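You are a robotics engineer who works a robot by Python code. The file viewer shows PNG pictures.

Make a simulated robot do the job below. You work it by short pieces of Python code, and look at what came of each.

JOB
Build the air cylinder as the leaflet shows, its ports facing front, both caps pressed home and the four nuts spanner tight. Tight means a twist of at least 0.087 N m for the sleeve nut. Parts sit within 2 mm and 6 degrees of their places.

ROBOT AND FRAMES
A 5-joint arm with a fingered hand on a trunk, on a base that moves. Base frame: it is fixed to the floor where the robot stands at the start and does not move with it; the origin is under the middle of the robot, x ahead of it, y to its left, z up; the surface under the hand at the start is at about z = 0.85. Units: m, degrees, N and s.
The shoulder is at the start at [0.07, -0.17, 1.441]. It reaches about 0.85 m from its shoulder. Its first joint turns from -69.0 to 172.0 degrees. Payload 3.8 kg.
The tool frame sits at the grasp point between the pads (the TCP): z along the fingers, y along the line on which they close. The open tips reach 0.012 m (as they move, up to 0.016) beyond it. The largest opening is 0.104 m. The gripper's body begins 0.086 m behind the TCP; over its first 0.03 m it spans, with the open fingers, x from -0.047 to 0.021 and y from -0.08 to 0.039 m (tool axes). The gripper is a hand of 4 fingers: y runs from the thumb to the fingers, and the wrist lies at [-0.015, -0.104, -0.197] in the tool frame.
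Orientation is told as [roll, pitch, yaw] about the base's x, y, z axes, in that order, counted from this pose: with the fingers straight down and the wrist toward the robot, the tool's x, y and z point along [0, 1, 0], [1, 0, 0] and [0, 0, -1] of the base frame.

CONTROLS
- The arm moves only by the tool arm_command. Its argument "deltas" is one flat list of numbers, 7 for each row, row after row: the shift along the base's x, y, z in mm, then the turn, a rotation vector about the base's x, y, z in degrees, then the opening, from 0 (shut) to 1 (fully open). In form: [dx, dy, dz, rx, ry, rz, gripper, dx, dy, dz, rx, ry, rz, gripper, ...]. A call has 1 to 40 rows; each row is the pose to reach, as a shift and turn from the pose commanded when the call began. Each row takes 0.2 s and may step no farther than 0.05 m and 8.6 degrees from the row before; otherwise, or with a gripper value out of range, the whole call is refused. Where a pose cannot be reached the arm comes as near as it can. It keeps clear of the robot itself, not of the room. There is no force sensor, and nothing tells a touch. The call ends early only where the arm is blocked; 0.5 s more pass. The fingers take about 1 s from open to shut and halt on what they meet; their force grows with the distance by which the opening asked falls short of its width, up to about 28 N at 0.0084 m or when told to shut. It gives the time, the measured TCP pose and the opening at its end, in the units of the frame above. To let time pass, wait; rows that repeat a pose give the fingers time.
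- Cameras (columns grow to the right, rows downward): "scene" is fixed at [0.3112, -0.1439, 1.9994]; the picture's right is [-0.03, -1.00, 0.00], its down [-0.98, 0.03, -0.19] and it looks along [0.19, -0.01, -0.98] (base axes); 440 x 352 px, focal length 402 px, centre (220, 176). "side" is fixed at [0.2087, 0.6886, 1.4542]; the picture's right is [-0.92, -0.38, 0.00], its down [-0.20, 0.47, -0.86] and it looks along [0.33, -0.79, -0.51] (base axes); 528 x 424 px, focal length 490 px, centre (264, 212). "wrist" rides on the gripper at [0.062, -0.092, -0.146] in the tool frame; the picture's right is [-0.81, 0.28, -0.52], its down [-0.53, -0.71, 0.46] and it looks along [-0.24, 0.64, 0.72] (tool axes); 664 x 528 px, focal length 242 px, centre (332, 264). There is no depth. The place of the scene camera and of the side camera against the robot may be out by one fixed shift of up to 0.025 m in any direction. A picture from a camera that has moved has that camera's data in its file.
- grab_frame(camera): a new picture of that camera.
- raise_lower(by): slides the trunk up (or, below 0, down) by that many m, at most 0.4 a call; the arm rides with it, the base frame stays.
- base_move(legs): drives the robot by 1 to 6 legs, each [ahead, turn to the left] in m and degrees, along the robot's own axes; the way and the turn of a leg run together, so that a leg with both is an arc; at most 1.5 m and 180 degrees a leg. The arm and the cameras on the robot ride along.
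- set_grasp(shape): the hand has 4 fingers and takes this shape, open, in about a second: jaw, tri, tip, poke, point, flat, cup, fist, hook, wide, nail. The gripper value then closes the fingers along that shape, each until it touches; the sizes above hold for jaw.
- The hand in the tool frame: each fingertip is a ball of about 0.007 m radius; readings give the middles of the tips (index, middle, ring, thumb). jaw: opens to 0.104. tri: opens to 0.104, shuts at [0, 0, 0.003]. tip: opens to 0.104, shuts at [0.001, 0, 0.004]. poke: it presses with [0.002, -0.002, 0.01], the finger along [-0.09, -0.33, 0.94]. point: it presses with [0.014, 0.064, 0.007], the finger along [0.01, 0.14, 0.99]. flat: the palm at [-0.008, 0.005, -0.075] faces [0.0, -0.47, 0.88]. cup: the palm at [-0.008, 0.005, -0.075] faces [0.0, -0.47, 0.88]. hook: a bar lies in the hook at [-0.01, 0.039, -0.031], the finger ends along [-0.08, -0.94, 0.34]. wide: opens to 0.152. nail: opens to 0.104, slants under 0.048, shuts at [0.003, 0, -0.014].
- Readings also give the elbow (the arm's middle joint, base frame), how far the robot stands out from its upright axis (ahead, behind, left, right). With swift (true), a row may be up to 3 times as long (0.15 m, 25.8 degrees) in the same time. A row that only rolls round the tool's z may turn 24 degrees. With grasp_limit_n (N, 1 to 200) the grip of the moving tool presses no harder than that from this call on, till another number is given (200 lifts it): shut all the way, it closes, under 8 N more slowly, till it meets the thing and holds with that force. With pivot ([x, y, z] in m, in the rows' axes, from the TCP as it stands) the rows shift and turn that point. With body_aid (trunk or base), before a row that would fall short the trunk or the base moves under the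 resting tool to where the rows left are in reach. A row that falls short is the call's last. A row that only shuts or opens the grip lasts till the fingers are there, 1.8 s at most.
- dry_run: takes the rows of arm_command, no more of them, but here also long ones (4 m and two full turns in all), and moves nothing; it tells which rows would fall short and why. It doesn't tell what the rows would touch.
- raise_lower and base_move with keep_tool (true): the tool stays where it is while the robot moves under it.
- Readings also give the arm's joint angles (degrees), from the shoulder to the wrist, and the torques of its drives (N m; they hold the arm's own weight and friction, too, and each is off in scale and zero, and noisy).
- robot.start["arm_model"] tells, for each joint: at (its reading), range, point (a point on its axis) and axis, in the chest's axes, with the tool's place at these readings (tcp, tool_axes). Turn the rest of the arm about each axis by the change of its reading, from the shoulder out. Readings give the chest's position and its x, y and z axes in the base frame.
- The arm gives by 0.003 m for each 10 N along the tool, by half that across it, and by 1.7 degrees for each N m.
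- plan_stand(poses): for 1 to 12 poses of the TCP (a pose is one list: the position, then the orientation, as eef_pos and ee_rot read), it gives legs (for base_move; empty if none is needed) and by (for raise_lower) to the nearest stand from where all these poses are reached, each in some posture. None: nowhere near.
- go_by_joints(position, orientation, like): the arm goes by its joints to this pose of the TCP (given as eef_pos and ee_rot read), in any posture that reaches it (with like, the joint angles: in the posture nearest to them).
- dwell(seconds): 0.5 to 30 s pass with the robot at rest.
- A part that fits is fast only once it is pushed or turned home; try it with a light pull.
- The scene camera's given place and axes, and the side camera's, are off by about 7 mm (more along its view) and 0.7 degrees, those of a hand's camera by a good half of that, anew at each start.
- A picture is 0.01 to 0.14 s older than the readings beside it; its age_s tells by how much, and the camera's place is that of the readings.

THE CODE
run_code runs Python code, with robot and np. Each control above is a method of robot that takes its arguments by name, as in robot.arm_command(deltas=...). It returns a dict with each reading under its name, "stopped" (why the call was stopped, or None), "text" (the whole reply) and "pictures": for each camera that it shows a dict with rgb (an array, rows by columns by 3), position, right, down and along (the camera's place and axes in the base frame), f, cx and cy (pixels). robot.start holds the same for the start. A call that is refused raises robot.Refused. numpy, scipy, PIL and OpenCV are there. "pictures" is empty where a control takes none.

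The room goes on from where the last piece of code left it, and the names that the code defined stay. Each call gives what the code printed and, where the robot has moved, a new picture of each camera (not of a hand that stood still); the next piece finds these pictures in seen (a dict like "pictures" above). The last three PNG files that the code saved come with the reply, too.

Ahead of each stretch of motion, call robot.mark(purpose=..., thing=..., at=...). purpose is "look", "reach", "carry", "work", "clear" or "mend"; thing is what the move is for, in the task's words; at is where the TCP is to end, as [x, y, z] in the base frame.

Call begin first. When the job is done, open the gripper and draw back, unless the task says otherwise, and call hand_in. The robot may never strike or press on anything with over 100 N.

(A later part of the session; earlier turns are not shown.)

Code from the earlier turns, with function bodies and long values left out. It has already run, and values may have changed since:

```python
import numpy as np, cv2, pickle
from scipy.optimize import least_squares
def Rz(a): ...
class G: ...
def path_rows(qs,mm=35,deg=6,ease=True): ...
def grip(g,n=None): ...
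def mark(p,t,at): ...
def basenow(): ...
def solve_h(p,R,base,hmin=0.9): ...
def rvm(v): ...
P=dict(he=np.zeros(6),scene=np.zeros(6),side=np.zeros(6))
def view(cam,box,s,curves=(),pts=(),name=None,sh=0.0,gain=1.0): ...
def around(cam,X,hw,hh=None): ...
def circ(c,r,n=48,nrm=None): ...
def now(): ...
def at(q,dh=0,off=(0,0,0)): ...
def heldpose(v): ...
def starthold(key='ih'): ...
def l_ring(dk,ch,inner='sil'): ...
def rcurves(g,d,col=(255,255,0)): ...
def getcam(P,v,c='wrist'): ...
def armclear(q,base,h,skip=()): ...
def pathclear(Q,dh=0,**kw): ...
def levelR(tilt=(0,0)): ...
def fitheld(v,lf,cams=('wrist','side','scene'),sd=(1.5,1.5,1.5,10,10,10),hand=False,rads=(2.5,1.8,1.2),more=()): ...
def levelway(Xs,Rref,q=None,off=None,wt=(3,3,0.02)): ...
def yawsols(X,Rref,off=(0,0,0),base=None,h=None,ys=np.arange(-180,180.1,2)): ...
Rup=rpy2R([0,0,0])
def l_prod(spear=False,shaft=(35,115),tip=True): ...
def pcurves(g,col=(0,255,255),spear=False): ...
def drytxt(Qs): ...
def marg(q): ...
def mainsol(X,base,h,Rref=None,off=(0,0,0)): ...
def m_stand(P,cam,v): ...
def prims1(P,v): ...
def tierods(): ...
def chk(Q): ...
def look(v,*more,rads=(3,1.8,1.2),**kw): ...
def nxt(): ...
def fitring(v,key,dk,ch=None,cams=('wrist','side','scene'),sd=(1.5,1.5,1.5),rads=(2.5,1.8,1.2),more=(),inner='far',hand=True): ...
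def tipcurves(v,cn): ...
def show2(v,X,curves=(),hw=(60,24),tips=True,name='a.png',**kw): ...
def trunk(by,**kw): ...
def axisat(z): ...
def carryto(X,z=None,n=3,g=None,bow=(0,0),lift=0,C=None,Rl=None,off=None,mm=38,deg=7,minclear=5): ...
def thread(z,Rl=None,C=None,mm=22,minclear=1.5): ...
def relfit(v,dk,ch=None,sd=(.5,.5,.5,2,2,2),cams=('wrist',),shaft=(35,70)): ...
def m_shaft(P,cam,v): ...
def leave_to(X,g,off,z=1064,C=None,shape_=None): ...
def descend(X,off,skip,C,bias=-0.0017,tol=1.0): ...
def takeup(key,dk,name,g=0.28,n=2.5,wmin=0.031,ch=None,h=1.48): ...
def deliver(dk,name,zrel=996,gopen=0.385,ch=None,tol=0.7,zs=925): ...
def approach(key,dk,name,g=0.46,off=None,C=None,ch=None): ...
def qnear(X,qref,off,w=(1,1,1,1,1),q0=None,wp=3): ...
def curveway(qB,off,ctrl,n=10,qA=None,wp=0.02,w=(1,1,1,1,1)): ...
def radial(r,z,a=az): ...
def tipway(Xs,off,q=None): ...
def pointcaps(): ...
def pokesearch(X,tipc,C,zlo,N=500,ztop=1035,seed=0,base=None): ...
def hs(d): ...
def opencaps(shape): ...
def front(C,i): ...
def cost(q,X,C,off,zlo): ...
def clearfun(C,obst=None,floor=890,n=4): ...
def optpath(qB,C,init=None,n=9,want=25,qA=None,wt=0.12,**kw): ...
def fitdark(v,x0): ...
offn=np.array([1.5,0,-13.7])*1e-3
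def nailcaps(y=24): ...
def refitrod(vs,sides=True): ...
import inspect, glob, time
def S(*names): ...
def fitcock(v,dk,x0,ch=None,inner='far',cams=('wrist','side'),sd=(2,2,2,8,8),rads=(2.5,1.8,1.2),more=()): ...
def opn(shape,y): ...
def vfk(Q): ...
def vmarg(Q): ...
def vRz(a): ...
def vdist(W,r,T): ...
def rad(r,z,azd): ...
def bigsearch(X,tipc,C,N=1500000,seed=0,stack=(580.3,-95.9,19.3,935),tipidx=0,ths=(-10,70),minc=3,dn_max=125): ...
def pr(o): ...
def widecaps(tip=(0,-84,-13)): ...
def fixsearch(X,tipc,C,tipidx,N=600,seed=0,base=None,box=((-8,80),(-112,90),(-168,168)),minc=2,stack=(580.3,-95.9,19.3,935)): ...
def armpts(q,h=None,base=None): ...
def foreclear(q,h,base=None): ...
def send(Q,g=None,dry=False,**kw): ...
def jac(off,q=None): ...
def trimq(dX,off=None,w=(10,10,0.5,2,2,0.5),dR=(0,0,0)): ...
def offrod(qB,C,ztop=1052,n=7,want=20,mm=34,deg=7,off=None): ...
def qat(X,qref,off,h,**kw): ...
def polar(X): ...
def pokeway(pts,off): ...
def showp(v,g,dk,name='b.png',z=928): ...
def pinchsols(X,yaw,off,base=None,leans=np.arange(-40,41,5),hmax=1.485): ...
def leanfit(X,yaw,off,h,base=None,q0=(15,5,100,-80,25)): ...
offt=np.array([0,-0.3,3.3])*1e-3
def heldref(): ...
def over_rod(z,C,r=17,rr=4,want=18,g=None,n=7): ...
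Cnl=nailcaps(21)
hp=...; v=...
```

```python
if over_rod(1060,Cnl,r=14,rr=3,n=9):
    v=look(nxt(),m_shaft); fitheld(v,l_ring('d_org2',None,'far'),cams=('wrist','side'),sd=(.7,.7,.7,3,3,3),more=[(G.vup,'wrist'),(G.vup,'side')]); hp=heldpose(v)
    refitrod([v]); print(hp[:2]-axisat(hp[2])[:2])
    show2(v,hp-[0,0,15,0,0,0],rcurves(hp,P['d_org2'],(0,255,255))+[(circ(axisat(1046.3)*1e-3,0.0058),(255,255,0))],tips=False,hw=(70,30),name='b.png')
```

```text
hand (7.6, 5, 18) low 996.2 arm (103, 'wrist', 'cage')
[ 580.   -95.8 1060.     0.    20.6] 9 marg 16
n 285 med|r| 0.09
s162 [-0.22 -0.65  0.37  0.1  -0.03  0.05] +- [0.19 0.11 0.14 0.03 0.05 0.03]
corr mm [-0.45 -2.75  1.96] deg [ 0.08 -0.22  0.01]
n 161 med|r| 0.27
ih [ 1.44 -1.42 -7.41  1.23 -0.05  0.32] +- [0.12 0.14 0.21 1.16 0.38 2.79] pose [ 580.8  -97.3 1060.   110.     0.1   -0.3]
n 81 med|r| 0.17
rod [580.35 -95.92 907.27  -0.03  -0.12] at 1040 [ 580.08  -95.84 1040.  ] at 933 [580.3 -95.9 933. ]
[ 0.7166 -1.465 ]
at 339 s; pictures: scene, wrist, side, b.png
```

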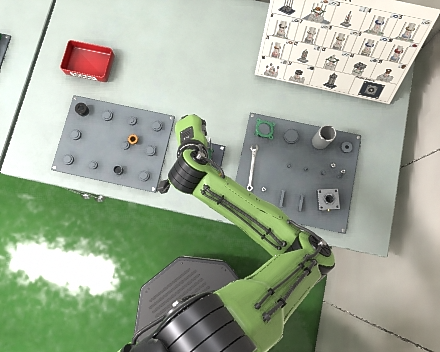

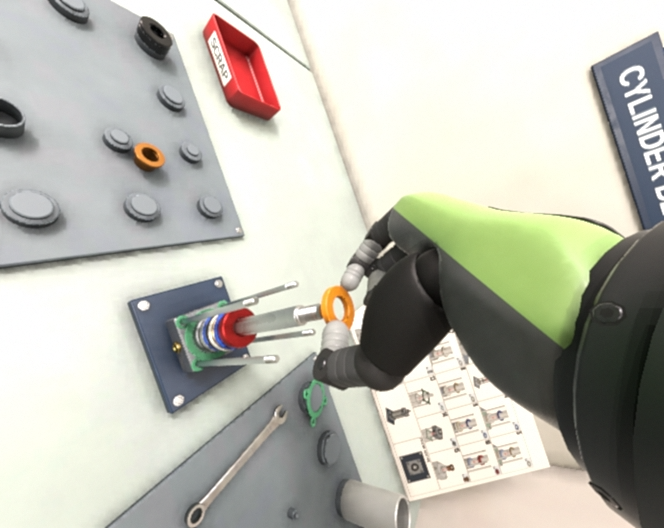

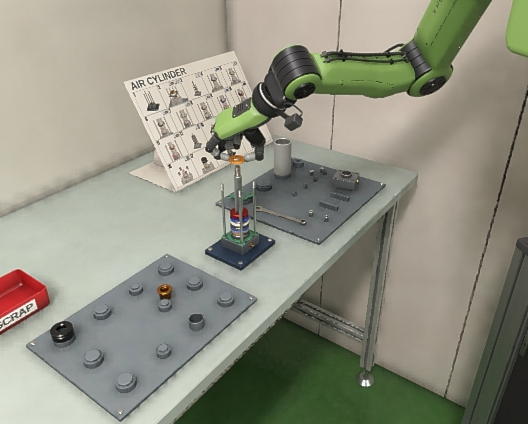

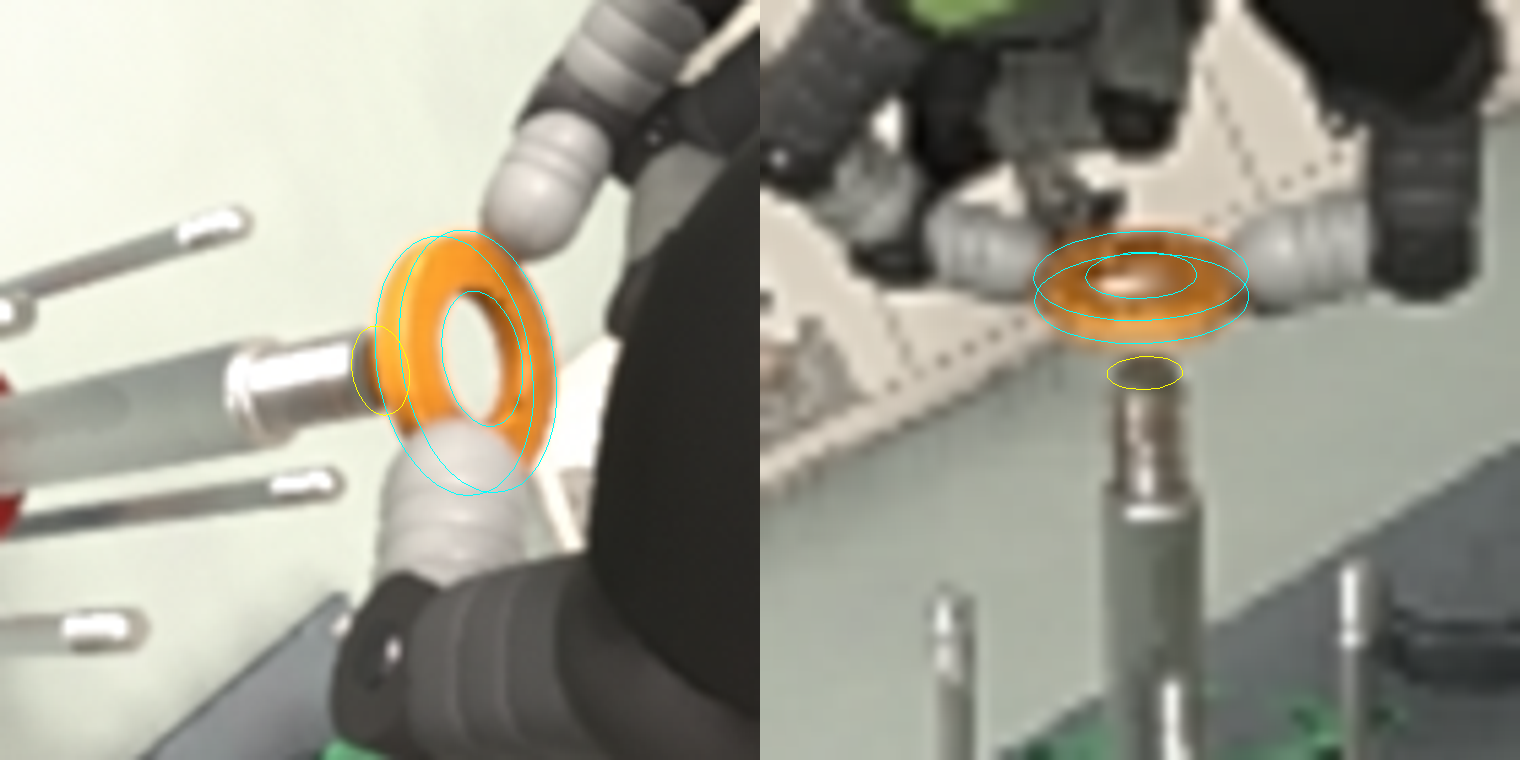

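```python
W=levelway([axisat(z) for z in (1056,1049,1040,1031)],levelR()); Q=path_rows(W,mm=9); print(len(Q)); pathclear(Q,C=Cnl); send(Q)
v=look(nxt(),m_shaft); hp,d=relfit(v,'d_org2',None,sd=(.3,.3,.3,1,1,1),cams=('wrist','side')); print(G.lag)
show2(v,hp,rcurves(hp,P['d_org2'],(0,255,255))+[(circ(axisat(1046.3)*1e-3,0.0058),(255,255,0)),(circ(axisat(1025.5)*1e-3,0.00785),(255,255,0))],tips=False,hw=(50,24),name='b.png')
c=getcam(P,v,'wrist'); view(c,around(c,axisat(925)*1e-3,50,35),12,name='a.png',sh=0.5)
```

```text
5
hand (4.5, 5, 4) low 1029.1 arm (75, 'wrist', 'cage')
n 272 med|r| 0.11
s163 [ 0.42 -0.14  0.02 -0.06 -0.06 -0.03] +- [0.17 0.09 0.13 0.03 0.05 0.03]
corr mm [-1.08 -2.54  1.44] deg [ 0.06  0.06 -0.31]
n 67 med|r| 0.26
ih [ 1.35 -1.53 -7.25  1.51  0.76  0.22] +- [0.14 0.15 0.21 0.64 0.56 0.95] pose [ 579.5  -95.8 1030.4  114.2    0.6    0.9]
off axis [-0.65  0.05]
[-0.1 -0.1 -0.1  0.1 -0.1]
at 341 s; pictures: scene, wrist, side, b.png, a.png
```

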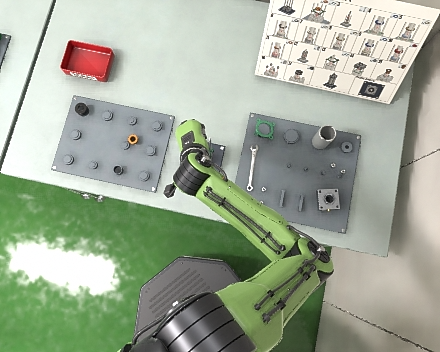

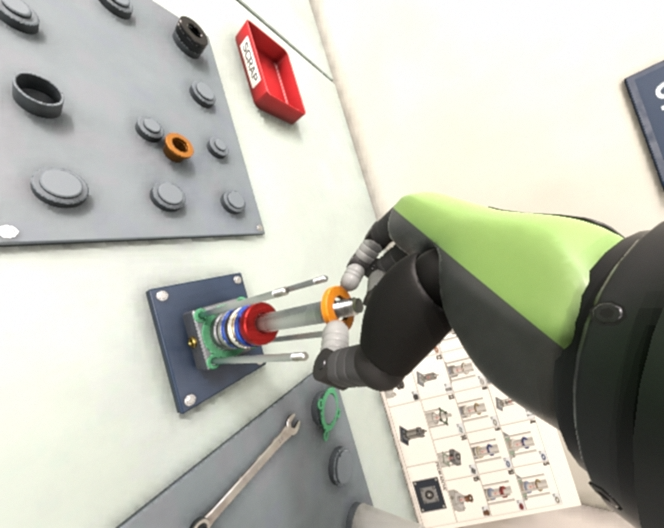

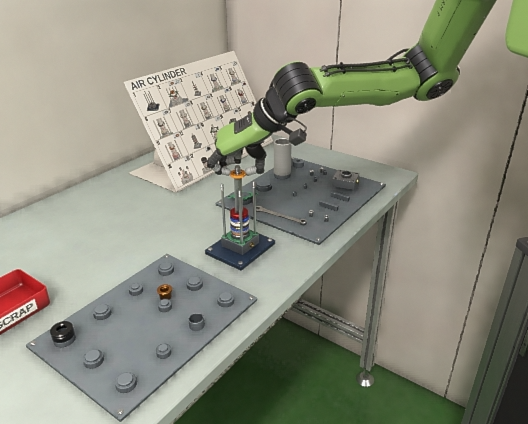

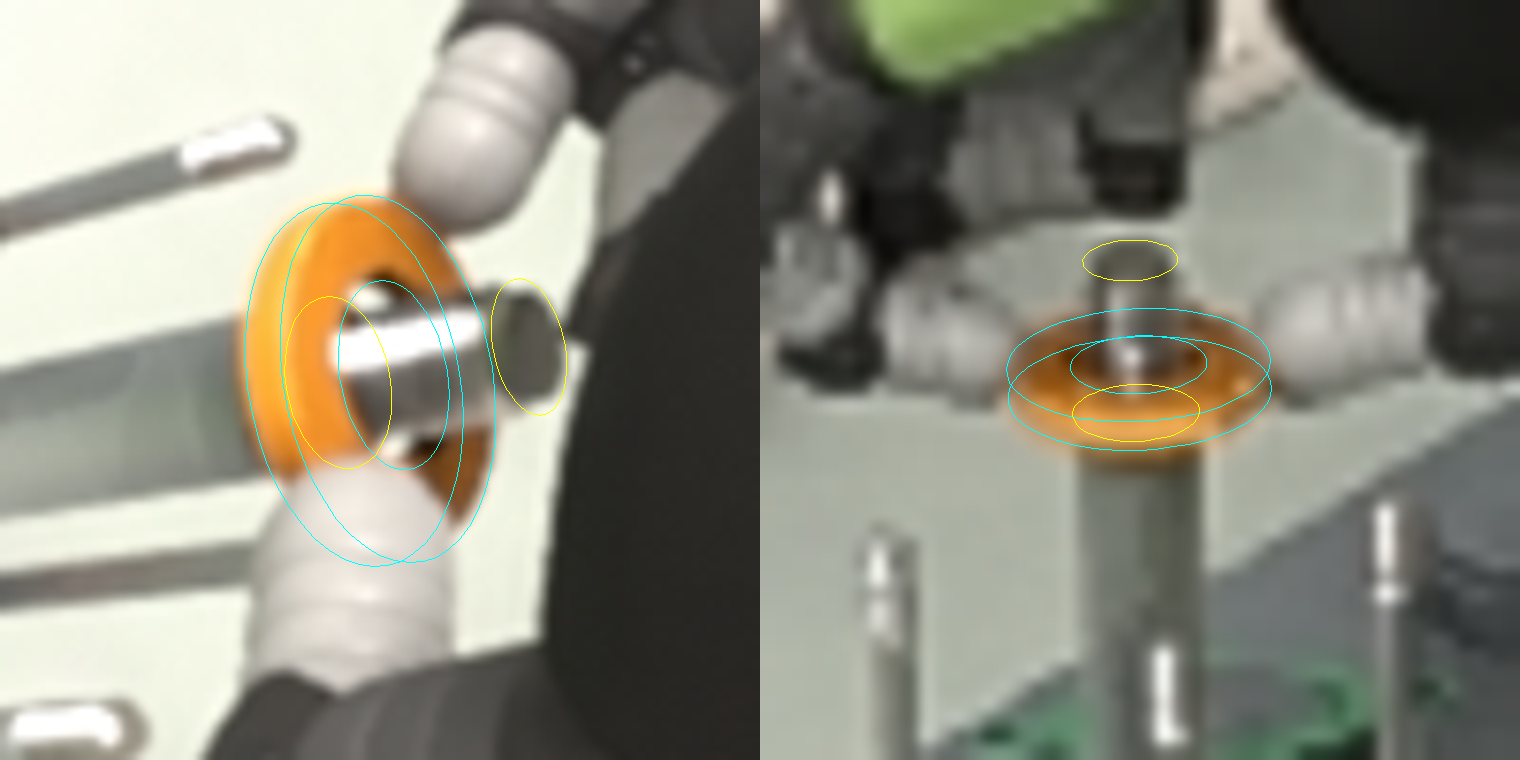

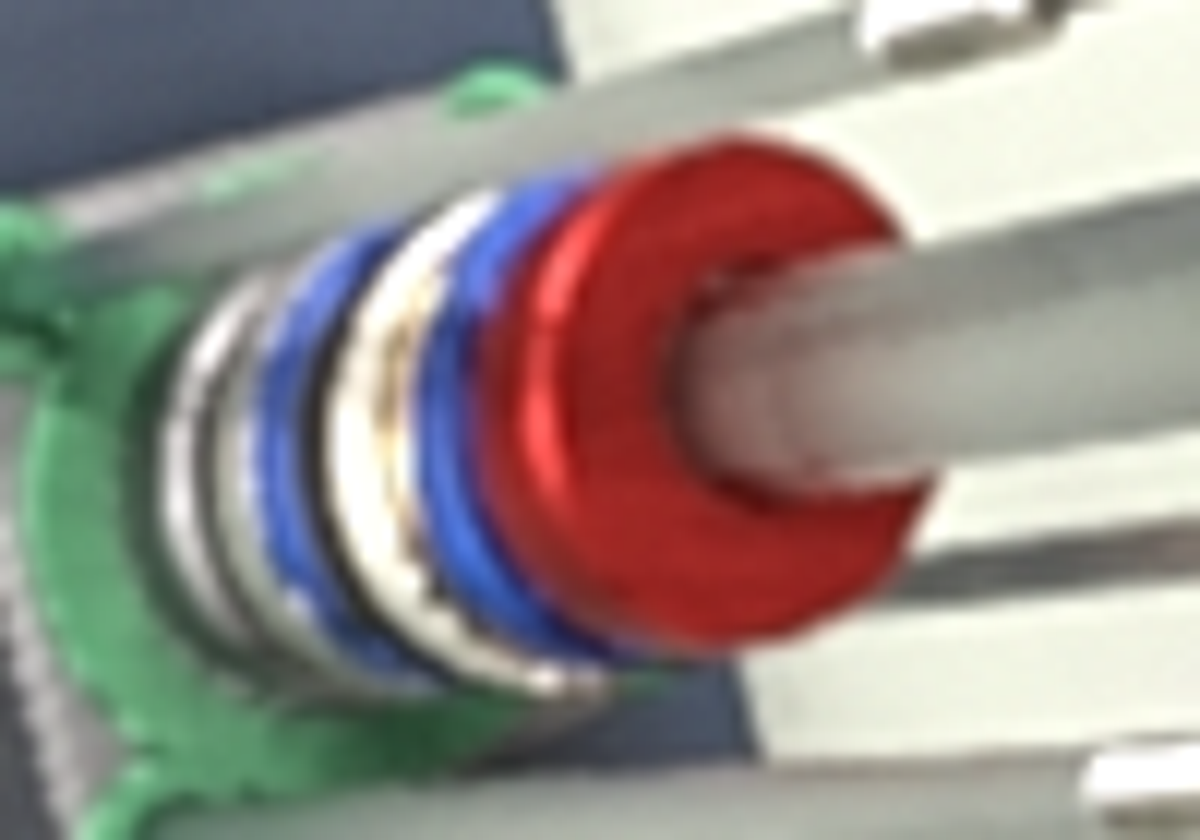

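```python
W=levelway([axisat(z) for z in (1028.8,1026.8,1024.8)],levelR()); send(W)
v=look(nxt(),m_shaft); hp,d=relfit(v,'d_org2',None,sd=(.5,.5,1,3,3,1),cams=('wrist','side')); print(G.tips*1e3)
show2(v,hp,rcurves(hp,P['d_org2'],(0,255,255))+[(circ(axisat(1046.3)*1e-3,0.0058),(255,255,0)),(circ(axisat(1025.5)*1e-3,0.00785),(255,255,0))],tips=False,hw=(50,24),name='b.png')
```

```text
n 271 med|r| 0.10
s164 [ 1.26 -0.14  0.16 -0.08 -0.09 -0.05] +- [0.17 0.08 0.12 0.02 0.05 0.03]
corr mm [-1.45 -2.9   1.57] deg [ 0.08 -0.01 -0.13]
n 63 med|r| 0.25
ih [ 1.44 -1.52 -7.18  1.43  1.05  0.22] +- [0.18 0.2  0.31 0.8  0.64 0.99] pose [ 579.7  -96.2 1024.8  117.8    0.3    0. ]
off axis [-0.37 -0.31]
[[  1.6  20.2 -13.2]
 [ -9.1  -2.6 -53.7]
 [-25.3  -6.6 -60.7]
 [  1.4 -21.9 -15.4]]
at 342 s; pictures: scene, wrist, side, b.png
```

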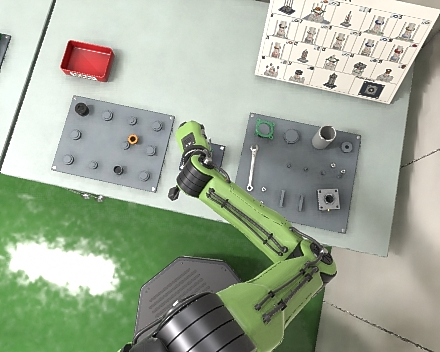

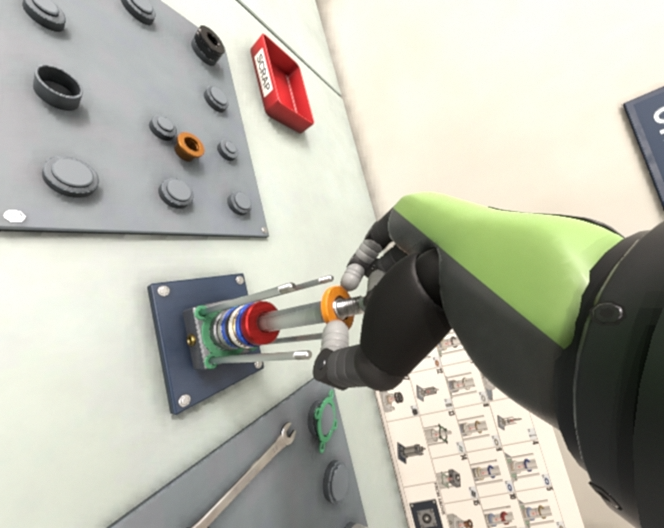

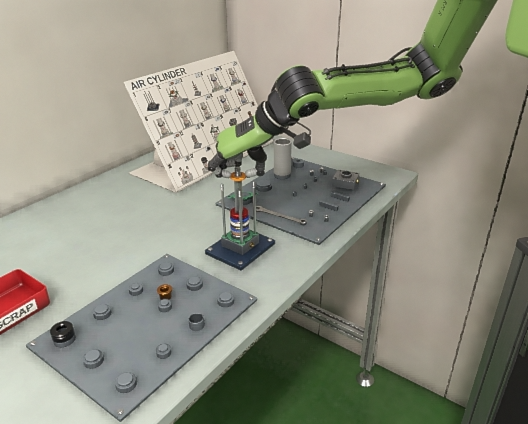

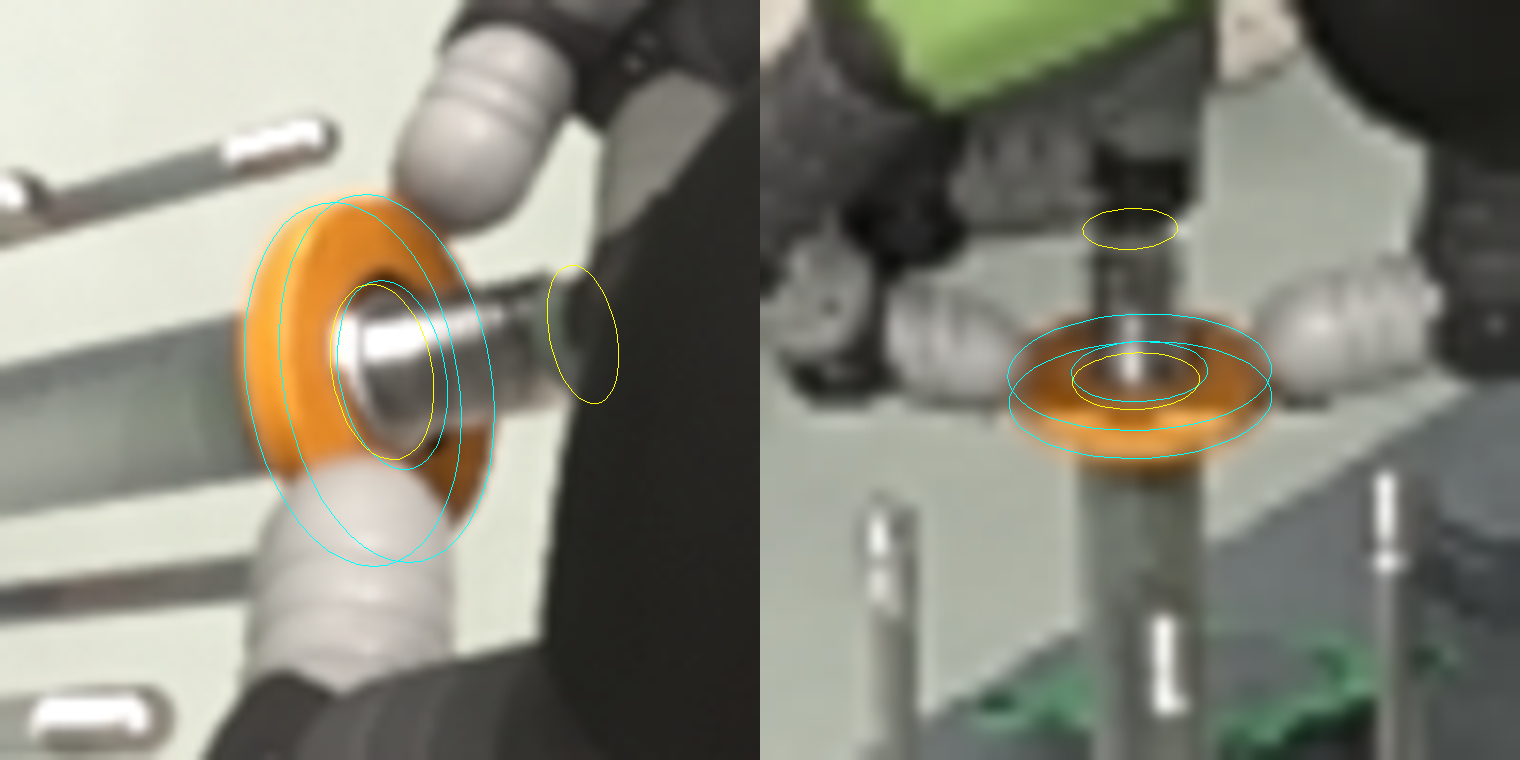

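```python
mark('clear','orange bumper',now()[0]+[0,0,0.03]); W=levelway([axisat(z) for z in (1031,1044,1056)],now()[1])
send([G.q]+W,np.array([0.35]*4)); v=look(nxt(),m_shaft)
g=fitcock(v,'d_org2',[580.3,-95.9,945.5,0,0],sd=(.7,.7,3,3,3),inner=None,rads=(2,1.5,1))
show2(v,axisat(938),rcurves(g,P['d_org2'],(0,255,255)),tips=False,hw=(45,22),name='b.png')
```

```text
n 285 med|r| 0.09
s165 [-0.45 -0.14 -1.07 -0.04 -0.03  0.25] +- [0.19 0.1  0.13 0.03 0.05 0.03]
corr mm [-2.35 -1.95  1.71] deg [ 0.29 -0.14  0.21]
n 45 med|r| 0.38
[580.2 -94.9 948.1  -2.7   0.8] tilt 2.8 low az 73 off [-0.1  1. ]
at 344 s; pictures: scene, wrist, side, b.png
```

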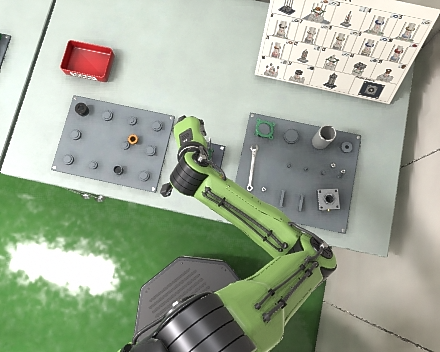

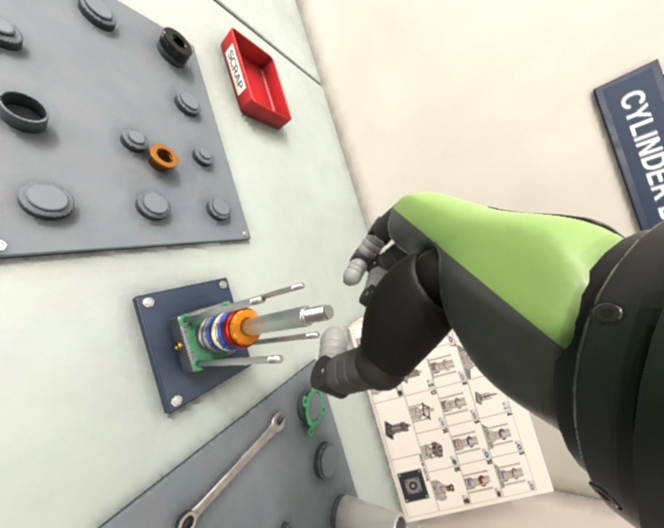

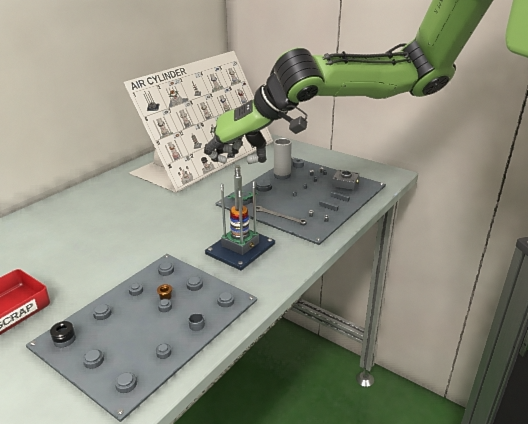

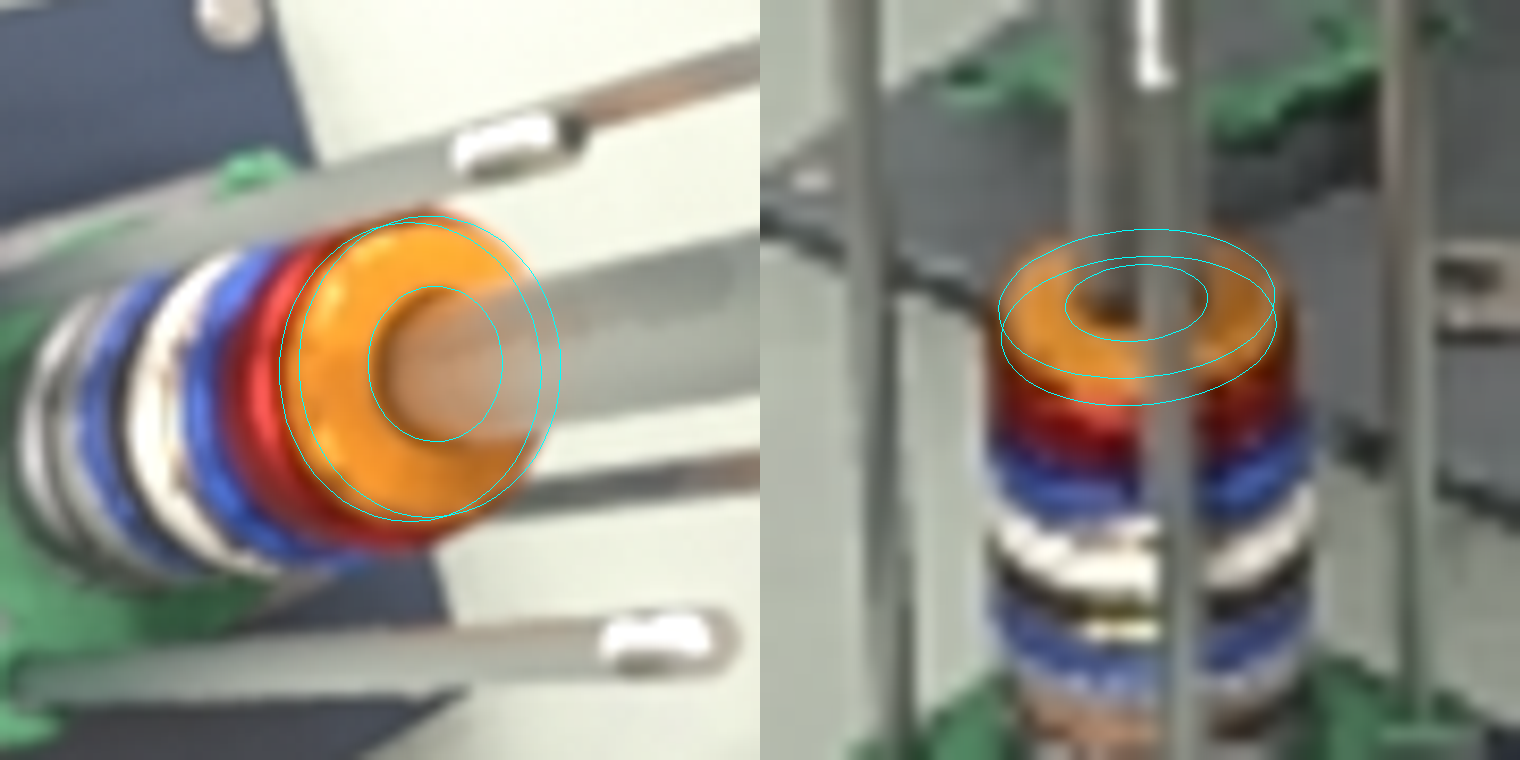

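```python
print(P.get('tube'),[k for k in P.keys()])
def sols(X,base,h,off=offt,Rref=None):
    return [(y,q) for y,q in yawsols(X,Rup if Rref is None else Rref,off,np.array(base,float),h,ys=np.arange(-150,150.1,3)) if marg(q)>2]
t0=time.time()
for base in ([0.032,-0.027,10],[0.111,0,0],[0.111,0,12],[0.11,0.06,5],[0.13,0.12,0],[0.15,0.18,-14],[0.1,0.12,10],[0.08,0.18,0],[0.05,0.1,15],[0.05,0.05,20],[0.0,0.1,10]):
    f=lambda s:' '.join('y%.0f/m%.0f'%(y,marg(q)) for y,q in s)
    print(base,'| hi',f(sols(axisat(1135),base,1.485)),'| lo',f(sols(axisat(995),base,1.485)),'| tube',f(sols([616,-445,948],base,1.40)),';',f(sols([616,-445,948],base,1.3)))
print(time.time()-t0)
```

```text
[ 615.9559 -444.7739   23.4222   19.8614  957.4228] ['he', 'scene', 'side', 'v_s0', 'v_s2', 'v_s3', 'v_s4', 'v_s5', 'v_s6', 'x_blueP', 'x_boss', 'x_brassA', 'x_bush', 'x_capBL', 'x_capBR', 'x_capFL', 'x_capFR', 'x_fxBL', 'x_fxBR', 'x_fxFL', 'x_fxFR', 'x_g1BL', 'x_g1BR', 'x_g1FL', 'x_g1FR', 'x_g2BL', 'x_g2BR', 'x_g2FL', 'x_g2FR', 'x_lfBL', 'x_lfBR', 'x_lfTL', 'x_lfTR', 'x_ltBL', 'x_ltBR', 'x_ltFL', 'x_ltFR', 'x_nutA', 'x_nutB', 'x_nutC', 'x_nutD', 'x_red', 'x_rod', 'x_rtBL', 'x_rtBR', 'x_rtFL', 'x_rtFR', 'x_spR', 'x_tBL', 'x_tBR', 'x_tFL', 'x_tFR', 'x_tube', 'x_white', 'v_s1', 'g1', 'g2', 'gd', 'fx', 'fr', 'fb', 'fs', 'zT', 'zt', 'rt', 'lt', 'tube', 'rod', 'rtip', 'v_s7', 'v_s8', 'v_s9', 'v_s10', 'v_s11', 'v_s12', 'v_s13', 'v_s14', 't6', 'v_s15', 'g1o', 'v_s16', 'v_s17', 'v_s18', 'v_s19', 'v_s20', 'v_s21', 'ih', 'v_s22', 'v_s23', 'v_s24', 'v_s25', 'v_s27', 'r_orgT', 'd_orgT', 'r_orgL', 'd_orgL', 'r_blueT', 'd_blueT', 'r_blueP', 'd_blueP', 'r_white', 'd_white', 'r_brassA', 'd_brassA', 'r_brassB', 'd_brassB', 'r_dark', 'd_dark', 'r_red', 'd_red', 'd_org', 'd_blue', 'd_brass', 'v_s28', 'v_s29', 't5',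 'v_s30', 'v_s31', 'v_s32', 'boss', 'v_s33', 'v_s34', 'r_orgF', 'postA', 'v_s35', 'v_s36', 'dd', 'v_s37', 'v_s38', 'v_s39', 'v_s40', 'v_s41', 'v_s42', 'v_s43', 'v_s44', 'v_s45', 'v_s46', 'v_s47', 'v_s48', 'v_s49', 'v_s50', 'v_s51', 'v_s52', 'v_s53', 'v_s54', 'v_s55', 'v_s56', 'd_rod', 'prod', 'v_s57', 'v_s58', 'v_s59', 'd_spear', 'v_s60', 'v_s61', 'v_s62', 'v_s63', 'stand', 'v_s64', 'v_s65', 't3', 'td', 'c_blueP', 'e_blueP', 'c_brassA', 'e_brassA', 'c_brassB', 'e_brassB', 'c_dark', 'e_dark', 'c_red', 'e_red', 'v_s66', 'v_s67', 'v_s68', 'v_s69', 'v_s70', 'v_s71', 'v_s72', 'v_s73', 'v_s74', 'v_s75', 'v_s76', 'v_s77', 'v_s78', 'v_s79', 'd_dark2', 'v_s80', 'v_s81', 'v_s82', 'v_s83', 'v_s84', 'v_s85', 'v_s86', 'v_s87', 'v_s88', 'v_s89', 'v_s90', 'v_s91', 'v_s92', 'v_s93', 'v_s94', 'v_s95', 'v_s96', 'v_s97', 'v_s98', 'v_s99', 'v_s100', 'v_s101', 'd_white2', 'c_white', 'v_s102', 'v_s103', 'v_s104', 'v_s105', 'v_s106', 'v_s107', 'v_s108', 'v_s109', 'v_s110', 'v_s111', 'v_s112', 'v_s113', 'v_s114', 'v_s115', 'v_s116', 'v_s117', 'v_s118', 'v_s119', 'v_s120', 'v_s121', 'v_s122', 'v_s123', 'v_s124', 'v_s125', 'v_s126', 'v_s127', 'v_s128', 'v_s129', 'v_s130', 'v_s131', 'v_s132', 'v_s133', 'v_s134', 'v_s135', 'v_s136', 'v_s137', 'v_s138', 'c_blueT', 'v_s139', 'v_s140', 'v_s141', 'v_s142', 'v_s143', 'v_s144', 'v_s145', 'v_s146', 'd_red2', 'v_s147', 'v_s148', 'v_s149', 'v_s150', 'v_s151', 'v_s152', 'v_s153', 'v_s154', 'v_s155', 'v_s156', 'c_orgT', 'v_s157', 'v_s158', 'v_s159', 'v_s160', 'd_org2', 'v_s161', 'v_s162', 'v_s163', 'v_s164', 'v_s165']
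[0.032, -0.027, 10] | hi y8/m11 | lo y8/m11 | tube y-63/m34 ; y-74/m13 y3/m10
[0.111, 0, 0] | hi  | lo  | tube y-59/m34 ; y-69/m13 y-4/m11
[0.111, 0, 12] | hi y2/m10 | lo y5/m15 | tube  ; y58/m12
[0.11, 0.06, 5] | hi y-6/m13 | lo y-3/m16 | tube y-87/m26 ; y-103/m4 y15/m15
[0.13, 0.12, 0] | hi y-16/m13 | lo y-11/m19 | tube y-86/m34 ; y-98/m13 y-9/m10
[0.15, 0.18, -14] | hi y-16/m11 | lo y-16/m11 | tube y-66/m41 ; y-72/m33
[0.1, 0.12, 10] | hi y-28/m10 y6/m10 | lo y-17/m30 | tube y-113/m26 ; y-127/m7 y11/m13
[0.08, 0.18, 0] | hi y-29/m16 | lo y-22/m25 | tube y-74/m35 ; y-82/m35
[0.05, 0.1, 15] | hi y-30/m11 y13/m12 | lo y-17/m32 | tube y-104/m33 ; y-117/m13 y5/m11
[0.05, 0.05, 20] | hi y-24/m10 y19/m12 | lo y-11/m32 | tube y-129/m22 ; y-146/m3 y34/m13
[0.0, 0.1, 10] | hi y-20/m19 | lo y-14/m25 | tube y-70/m36 ; y-80/m32
0.1331489086151123
at 344 s; pictures: none, as the robot has not moved
```

```python
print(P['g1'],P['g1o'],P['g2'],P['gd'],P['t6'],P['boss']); S('l_gasket','m_gasket6','m_tube')
def fam(X,base,hs_=(1.485,1.44,1.40,1.35,1.30,1.25,1.2,1.15)):
    return ' | '.join('%.2f: '%h+' '.join('y%.0f/m%.0f/a%d'%(y,marg(q),armclear(q,np.array(base,float),h,skip=('tube',))[0]) for y,q in sols(X,base,h)) for h in hs_)
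for base in ([0.13,0.12,0],[0.135,0.15,-7],[0.15,0.18,-14],[0.09,0.10,5]):
    print(base,'hi',[(round(y),round(marg(q))) for y,q in sols(axisat(1135),base,1.485)],'mid',[(round(y),round(marg(q))) for y,q in sols(axisat(1060),base,1.485)])
    print('  g1  ',fam([659,-284,871],base)); print('  cap ',fam([442,-452,876],base)); print('  tube',fam([616,-445,948],base))
```

```text
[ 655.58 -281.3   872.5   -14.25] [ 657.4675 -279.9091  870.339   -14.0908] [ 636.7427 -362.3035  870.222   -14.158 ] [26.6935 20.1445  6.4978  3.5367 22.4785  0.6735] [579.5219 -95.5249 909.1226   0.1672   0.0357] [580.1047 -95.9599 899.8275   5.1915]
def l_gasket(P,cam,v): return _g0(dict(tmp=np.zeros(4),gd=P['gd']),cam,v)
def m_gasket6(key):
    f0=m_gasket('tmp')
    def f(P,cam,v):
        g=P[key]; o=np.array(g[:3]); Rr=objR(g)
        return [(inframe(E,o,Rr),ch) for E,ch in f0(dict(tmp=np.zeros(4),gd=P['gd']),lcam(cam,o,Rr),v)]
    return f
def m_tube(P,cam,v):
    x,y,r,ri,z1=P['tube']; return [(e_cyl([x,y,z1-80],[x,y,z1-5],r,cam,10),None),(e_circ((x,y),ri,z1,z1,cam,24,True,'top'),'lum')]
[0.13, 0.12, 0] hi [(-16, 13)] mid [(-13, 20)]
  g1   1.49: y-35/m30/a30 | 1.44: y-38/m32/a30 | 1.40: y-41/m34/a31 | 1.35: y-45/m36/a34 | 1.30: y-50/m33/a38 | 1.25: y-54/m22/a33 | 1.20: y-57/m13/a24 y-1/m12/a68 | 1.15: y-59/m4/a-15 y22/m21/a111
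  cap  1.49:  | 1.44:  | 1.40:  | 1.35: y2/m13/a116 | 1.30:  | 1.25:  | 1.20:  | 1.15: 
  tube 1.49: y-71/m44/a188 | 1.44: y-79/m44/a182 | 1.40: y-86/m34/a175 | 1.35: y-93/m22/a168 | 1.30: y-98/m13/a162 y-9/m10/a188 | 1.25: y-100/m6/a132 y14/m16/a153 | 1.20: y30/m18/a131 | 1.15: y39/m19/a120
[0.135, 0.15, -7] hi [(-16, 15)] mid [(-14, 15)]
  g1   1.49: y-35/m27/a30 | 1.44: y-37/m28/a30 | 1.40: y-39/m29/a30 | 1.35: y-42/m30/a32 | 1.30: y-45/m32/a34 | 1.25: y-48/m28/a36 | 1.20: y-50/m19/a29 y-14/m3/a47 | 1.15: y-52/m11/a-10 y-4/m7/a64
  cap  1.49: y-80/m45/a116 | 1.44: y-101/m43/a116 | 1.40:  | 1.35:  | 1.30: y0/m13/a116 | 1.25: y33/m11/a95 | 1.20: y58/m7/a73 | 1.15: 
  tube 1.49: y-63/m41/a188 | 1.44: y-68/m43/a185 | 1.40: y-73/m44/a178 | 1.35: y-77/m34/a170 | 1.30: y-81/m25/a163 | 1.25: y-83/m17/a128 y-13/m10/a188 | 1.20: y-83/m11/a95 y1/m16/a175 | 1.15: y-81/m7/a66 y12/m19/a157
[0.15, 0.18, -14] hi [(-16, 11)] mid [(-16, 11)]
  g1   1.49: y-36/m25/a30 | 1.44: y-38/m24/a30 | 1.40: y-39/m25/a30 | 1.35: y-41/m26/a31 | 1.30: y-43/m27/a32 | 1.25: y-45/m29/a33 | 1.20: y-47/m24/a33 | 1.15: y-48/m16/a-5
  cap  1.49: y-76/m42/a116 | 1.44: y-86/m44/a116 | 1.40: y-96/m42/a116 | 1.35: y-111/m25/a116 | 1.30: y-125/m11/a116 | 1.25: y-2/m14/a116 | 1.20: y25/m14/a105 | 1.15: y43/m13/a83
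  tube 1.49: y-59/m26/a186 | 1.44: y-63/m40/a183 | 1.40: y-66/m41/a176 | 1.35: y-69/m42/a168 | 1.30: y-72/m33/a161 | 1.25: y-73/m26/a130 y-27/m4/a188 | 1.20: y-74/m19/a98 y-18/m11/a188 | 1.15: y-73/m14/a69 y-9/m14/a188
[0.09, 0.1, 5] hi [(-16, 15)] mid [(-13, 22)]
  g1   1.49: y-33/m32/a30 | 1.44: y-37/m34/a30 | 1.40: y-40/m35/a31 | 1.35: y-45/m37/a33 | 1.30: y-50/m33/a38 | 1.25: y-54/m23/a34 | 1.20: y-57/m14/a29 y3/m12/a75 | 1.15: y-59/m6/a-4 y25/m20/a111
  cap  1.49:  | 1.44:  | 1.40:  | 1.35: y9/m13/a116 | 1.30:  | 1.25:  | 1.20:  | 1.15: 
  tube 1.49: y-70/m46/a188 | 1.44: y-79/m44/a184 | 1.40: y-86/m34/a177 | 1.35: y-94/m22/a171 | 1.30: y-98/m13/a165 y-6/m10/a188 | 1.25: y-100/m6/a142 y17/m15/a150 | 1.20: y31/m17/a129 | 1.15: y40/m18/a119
at 344 s; pictures: none, as the robot has not moved
```

```python
def hsols(X,yaw,base,off=offt,Rref=None):
    R=Rz(yaw)@(Rup if Rref is None else Rref); return [(h,q) for h,q in solve_h(np.array(X)*1e-3-R@off,R,np.array(base,float)) if 1.05<h<1.487 and marg(q)>0]
for base in ([0.13,0.12,0],[0.125,0.115,2],[0.11,0.105,4],[0.10,0.11,2],[0.12,0.135,-3],[0.115,0.09,8]):
    f=lambda s:' '.join('h%.2f/m%.0f/a%d'%(h,marg(q),armclear(q,np.array(base,float),h,skip=('tube','cage'))[0]) for h,q in s)
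    print(base,'hi',[(round(y,1),round(marg(q))) for y,q in sols(axisat(1135),base,1.485)],'1075',[round(y,1) for y,q in sols(axisat(1075),base,1.485)],'g1',f(hsols([657.5,-280,870.5],-14,base)),'cap',f(hsols([442,-452,876],2,base)))
print(hsols([657.5,-280,870.5],-14,[0.13,0.12,0]),hsols([442,-452,876],2,[0.13,0.12,0]))
def arcs(b,legs):
    x,y,t=b; out=[np.array(b,float)]
    for a,d in legs:
        for i in range(20):
            tm=np.radians(t+d/40); x+=a/20*np.cos(tm); y+=a/20*np.sin(tm); t+=d/20; out.append(np.array([x,y,t]))
    return np.array(out)
def twoarc(b0,b1):
    s=least_squares(lambda z:np.r_[(arcs(b0,[z[:2],z[2:]])[-1]-b1)*[1000,1000,5],0.02*z[1],0.02*z[3],2*z[0],2*z[2]],[0.1,20,0.05,-50]); return [s.x[:2],s.x[2:]]
L=twoarc(basenow(),np.array([0.125,0.12,0])); print(L); A_=arcs(basenow(),L); print(A_[::5].round(3),(A_[:,0]*0.97-A_[:,1]*0.2436).max())
```

```text
[0.13, 0.12, 0] hi [(np.float64(-15.6), 13)] 1075 [np.float64(-13.7)] g1 h1.24/m3/a111 cap h1.35/m13/a116
[0.125, 0.115, 2] hi [(np.float64(-16.5), 13)] 1075 [np.float64(-14.1)] g1 h1.25/m2/a111 cap h1.36/m13/a116
[0.11, 0.105, 4] hi [(np.float64(-16.0), 14)] 1075 [np.float64(-13.5)] g1 h1.26/m1/a111 cap h1.36/m13/a116
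[0.1, 0.11, 2] hi [(np.float64(-14.7), 16)] 1075 [np.float64(-12.8)] g1 h1.25/m1/a111 cap 
[0.12, 0.135, -3] hi [(np.float64(-15.8), 16)] 1075 [np.float64(-14.3)] g1 h1.22/m4/a111 cap h1.32/m13/a116
[0.115, 0.09, 8] hi [(np.float64(-16.8), 11)] 1075 [np.float64(-13.5)] g1  cap h1.40/m14/a116
[(np.float64(1.2429743645966518), array([-62.8633, 136.9014,  99.4164, -21.7059, 148.8375]))] [(np.float64(1.3494432924846527), array([-53.1697,  82.84  ,  78.5788,  12.6427,  81.2547]))]
[array([ 0.3738, -6.8375]), array([ -0.2291, -30.0327])]
[[ 0.032 -0.027 36.87 ]
 [ 0.108  0.028 35.161]
 [ 0.185  0.08  33.451]
 [ 0.264  0.131 31.742]
 [ 0.344  0.179 30.033]
 [ 0.292  0.153 22.524]
 [ 0.238  0.135 15.016]
 [ 0.182  0.124  7.508]
 [ 0.125  0.12  -0.   ]] 0.2899233188035473
at 344 s; pictures: none, as the robot has not moved
```

```python
def okq(q,base,h,m=4): return marg(q)>m and q[1]<100 and armclear(q,np.array(base,float),h,skip=('tube','cage'))[0]>20
def best_h(X,yaws,base):
    o=[(marg(q),y,h) for y in yaws for h,q in hsols(X,y,base) if okq(q,base,h)]
    return max(o) if o else None
t0=time.time(); GR=[]
for th in range(-15,46,5):
  for y in np.arange(-0.06,0.23,0.03):
    for dn in (0.02,0.065,0.11):
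        x=(dn+0.2436*y)/0.97; b=[x,y,th]
        g1=best_h([657.5,-280,870.5],(-14,-104,76),b); 
        s=[(y_,q) for y_,q in sols(axisat(1056),b,1.485) if okq(q,b,1.485)]
        fx=best_h(axisat(1056),(-14,76),b)
        hi=[round(y_) for y_,q in sols(axisat(1133),b,1.485) if okq(q,b,1.485)]; lo=[round(y_) for y_,q in sols(axisat(1000),b,1.485) if okq(q,b,1.485)]
        cap=best_h([442,-452,876],(2,),b); tb=any(okq(q,b,h) for h in (1.48,1.4,1.3) for y_,q in sols([616,-445,948],b,h))
        GR.append(dict(b=b,g1=g1,fx=fx,s=[round(a) for a,q in s],hi=hi,lo=lo,cap=cap,tb=tb))
print(time.time()-t0,len(GR))
r=lambda t:None if t is None else (round(t[0]),t[1],round(float(t[2]),2))
for o in GR:
    if o['g1'] and (o['fx'] or any(abs(a+14)<3 for a in o['s'])): print(np.round(o['b'],3),'g1',r(o['g1']),'fx',r(o['fx']),o['s'],'hi',o['hi'],'lo',o['lo'],'cap',r(o['cap']),o['tb'])
```

```text
12.133065462112427 390
[ 0.166  0.21  15.   ] g1 (40, -104, 1.45) fx (9, -14, 1.49) [] hi [] lo [-43] cap (16, 2, 1.37) True
[ 0.128  0.06  20.   ] g1 (8, -104, 1.36) fx (14, -14, 1.49) [-14] hi [] lo [-8] cap (20, 2, 1.48) True
[ 0.075  0.03  25.   ] g1 (9, -104, 1.35) fx None [-16] hi [-26] lo [-9] cap None True
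[ 0.121  0.03  25.   ] g1 (15, -104, 1.42) fx (10, -14, 1.47) [-11] hi [] lo [-4] cap None True
[ 0.059 -0.03  30.   ] g1 (7, -104, 1.36) fx (13, -14, 1.43) [-8] hi [-16] lo [-2] cap None True
[ 0.067  0.    30.   ] g1 (18, -104, 1.41) fx None [-15] hi [] lo [-7] cap None True
[ 0.113  0.    30.   ] g1 (23, -104, 1.46) fx (8, -14, 1.45) [-9] hi [] lo [0] cap None True
[ 0.121  0.03  30.   ] g1 (6, 76, 1.3) fx None [-16] hi [] lo [-4] cap None True
[ 0.006 -0.06  35.   ] g1 (8, -104, 1.33) fx (23, -14, 1.47) [-12] hi [-21] lo [-5] cap None True
[ 0.052 -0.06  35.   ] g1 (17, -104, 1.42) fx (12, -14, 1.43) [-7] hi [-17] lo [0] cap None True
[ 0.059 -0.03  35.   ] g1 (27, -104, 1.46) fx None [-15] hi [] lo [-5] cap None True
[ 0.106 -0.03  35.   ] g1 (7, 76, 1.32) fx (8, -14, 1.45) [-7] hi [] lo [3] cap None True
[ 0.113  0.    35.   ] g1 (6, 76, 1.32) fx (12, -14, 1.49) [-14] hi [] lo [-1] cap None True
[ 0.052 -0.06  40.   ] g1 (30, -104, 1.49) fx None [-15] hi [] lo [-4] cap None True
[ 0.098 -0.06  40.   ] g1 (7, 76, 1.33) fx (11, 76, 1.48) [-6] hi [] lo [5] cap None True
[ 0.106 -0.03  40.   ] g1 (6, 76, 1.34) fx (12, -14, 1.48) [-14] hi [] lo [3] cap None True
[ 0.021  0.    40.   ] g1 (15, -104, 1.45) fx (11, 76, 1.49) [18, 77] hi [] lo [-31] cap None True
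[ 0.006 -0.06  45.   ] g1 (11, -104, 1.45) fx (12, 76, 1.48) [-42, 41, 64] hi [] lo [-23] cap None True
[ 0.098 -0.06  45.   ] g1 (6, 76, 1.36) fx None [-15] hi [] lo [5] cap None True
at 344 s; pictures: none, as the robot has not moved
```

```python
def ev(b):
    g1=best_h([657.5,-280,870.5],(-104,),b); fx=best_h(axisat(1056),(-14,),b); fx2=best_h(axisat(1072),(-14,),b)
    hi=[(round(y_),round(marg(q))) for y_,q in sols(axisat(1133),b,1.485) if okq(q,b,1.485)]; lo=[round(y_) for y_,q in sols(axisat(1000),b,1.485) if okq(q,b,1.485)]
    s=[round(y_) for y_,q in sols(axisat(1060),b,1.485) if okq(q,b,1.485)]
    cap=best_h([442,-452,876],(2,),b); print(np.round(b,3),'g1',r(g1),'fx',r(fx),r(fx2),s,'hi',hi,'lo',lo,'cap',r(cap))
for y in (0.07,0.095,0.12):
    x=(0.108+0.2436*y)/0.97
    for th in (0,5,10,14,17,20,23): ev([x,y,th])
print()
for th in (24,27,30,32,34,37): ev([0.032,-0.027,th])
```

```text
[0.129 0.07  0.   ] g1 None fx None None [-2] hi [(-3, 12)] lo [-2] cap (13, 2, 1.36)
[0.129 0.07  5.   ] g1 None fx None None [-6] hi [(-8, 10)] lo [-4] cap (14, 2, 1.39)
[ 0.129  0.07  10.   ] g1 None fx (7, -14, 1.4) (7, -14, 1.41) [-9] hi [(-13, 8)] lo [-6] cap (15, 2, 1.42)
[ 0.129  0.07  14.   ] g1 None fx (12, -14, 1.46) (12, -14, 1.48) [-12] hi [(-18, 6)] lo [-8] cap (17, 2, 1.45)
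[ 0.129  0.07  17.   ] g1 None fx (15, -14, 1.49) None [-15] hi [(-23, 5)] lo [-9] cap (18, 2, 1.46)
[ 0.129  0.07  20.   ] g1 (11, -104, 1.38) fx None None [-17] hi [(-28, 4)] lo [-9] cap (20, 2, 1.48)
[ 0.129  0.07  23.   ] g1 (22, -104, 1.43) fx None None [-21] hi [] lo [-10] cap None
[0.135 0.095 0.   ] g1 None fx None None [-8] hi [(-9, 12)] lo [-7] cap (13, 2, 1.36)
[0.135 0.095 5.   ] g1 None fx (11, -14, 1.42) (11, -14, 1.44) [-11] hi [(-15, 9)] lo [-9] cap (14, 2, 1.39)
[ 0.135  0.095 10.   ] g1 None fx None None [-15] hi [(-21, 7)] lo [-11] cap (15, 2, 1.42)
[ 0.135  0.095 14.   ] g1 None fx None None [-18] hi [(-26, 5)] lo [-12] cap (16, 2, 1.44)
[ 0.135  0.095 17.   ] g1 (9, -104, 1.36) fx None None [-21] hi [(-32, 5)] lo [-13] cap (18, 2, 1.45)
[ 0.135  0.095 20.   ] g1 (20, -104, 1.42) fx None None [-24] hi [] lo [-14] cap (20, 2, 1.47)
[ 0.135  0.095 23.   ] g1 (30, -104, 1.46) fx None None [-29] hi [] lo [-14] cap (22, 2, 1.48)
[0.141 0.12  0.   ] g1 None fx (17, -14, 1.46) (17, -14, 1.48) [-13] hi [(-16, 11)] lo [-11] cap (13, 2, 1.36)
[0.141 0.12  5.   ] g1 None fx None None [-17] hi [(-22, 8)] lo [-13] cap (13, 2, 1.38)
[ 0.141  0.12  10.   ] g1 None fx None None [-21] hi [(-29, 7)] lo [-15] cap (15, 2, 1.41)
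[ 0.141  0.12  14.   ] g1 (7, -104, 1.33) fx None None [-25] hi [(-36, 5)] lo [-17] cap (16, 2, 1.43)
[ 0.141  0.12  17.   ] g1 (19, -104, 1.4) fx None None [-29] hi [] lo [-18] cap (18, 2, 1.44)
[ 0.141  0.12  20.   ] g1 (28, -104, 1.44) fx None None [-33] hi [] lo [-19] cap (19, 2, 1.45)
[ 0.141  0.12  23.   ] g1 (38, -104, 1.48) fx None None [-41] hi [] lo [-19] cap (21, 2, 1.46)

[ 0.032 -0.027 24.   ] g1 None fx None None [-4] hi [(-9, 14)] lo [0] cap (20, 2, 1.46)
[ 0.032 -0.027 27.   ] g1 None fx (10, -14, 1.4) (10, -14, 1.42) [-7] hi [(-13, 12)] lo [-3] cap (23, 2, 1.49)
[ 0.032 -0.027 30.   ] g1 None fx (21, -14, 1.46) (21, -14, 1.47) [-11] hi [(-19, 9)] lo [-5] cap None
[ 0.032 -0.027 32.   ] g1 (12, -104, 1.37) fx (26, -14, 1.48) None [-14] hi [(-23, 6)] lo [-7] cap None
[ 0.032 -0.027 34.   ] g1 (20, -104, 1.41) fx None None [-18] hi [] lo [-9] cap None
[ 0.032 -0.027 37.   ] g1 (31, -104, 1.45) fx None None [-25] hi [] lo [-12] cap None
at 344 s; pictures: none, as the robot has not moved
```

```python
for th in (27,31.5):
  b=[0.032,-0.027,th]; ev(b)
  for h in (1.485,1.45,1.40,1.36,1.32,1.28):
    for y_,q in sols([616,-445,948],b,h): print('  ',h,round(y_),q.round(0),'m%.0f'%marg(q),armclear(q,np.array(b),h,skip=('tube',)))
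  print('  g1',hsols([657.5,-280,870.5],-104,b)); print('  hi',sols(axisat(1133),b,1.485))
print(G.q)
```

```text
[ 0.032 -0.027 27.   ] g1 None fx (10, -14, 1.4) (10, -14, 1.42) [-7] hi [(-13, 12)] lo [-3] cap (23, 2, 1.49)
   1.32 54 [-55.  95.  54.  52.  73.] m11 (108, 'fore', 'wall')
   1.28 68 [-57.  99.  47.  67.  65.] m9 (102, 'fore', 'wall')
  g1 []
  hi [(np.float64(-13.41496049295226), array([   6.3429,   24.8004,  124.7605, -103.2227,   43.8487])), (np.float64(22.178486694585356), array([-56.04  , 135.4007, 123.1112, -37.2453, 139.3311]))]
[ 0.032 -0.027 31.5  ] g1 (9, -104, 1.35) fx (25, -14, 1.48) None [-13] hi [(-22, 7)] lo [-6] cap None
   1.4 26 [-53.  82.  61.  26.  86.] m13 (136, 'fore', 'wall')
  g1 [(np.float64(1.3524063289505237), array([  21.1675,   35.5555,   62.1702, -105.7038,  115.6574]))]
  hi [(np.float64(-22.246736794214144), array([   3.7891,   30.6062,  125.7771, -108.1824,   57.5832])), (np.float64(76.0675315284035), array([-48.8676, 115.6072, 106.4241,  11.4985,  80.2882]))]
[-14.0259  36.7305 119.5847 -75.471   24.8828]
at 344 s; pictures: none, as the robot has not moved
```

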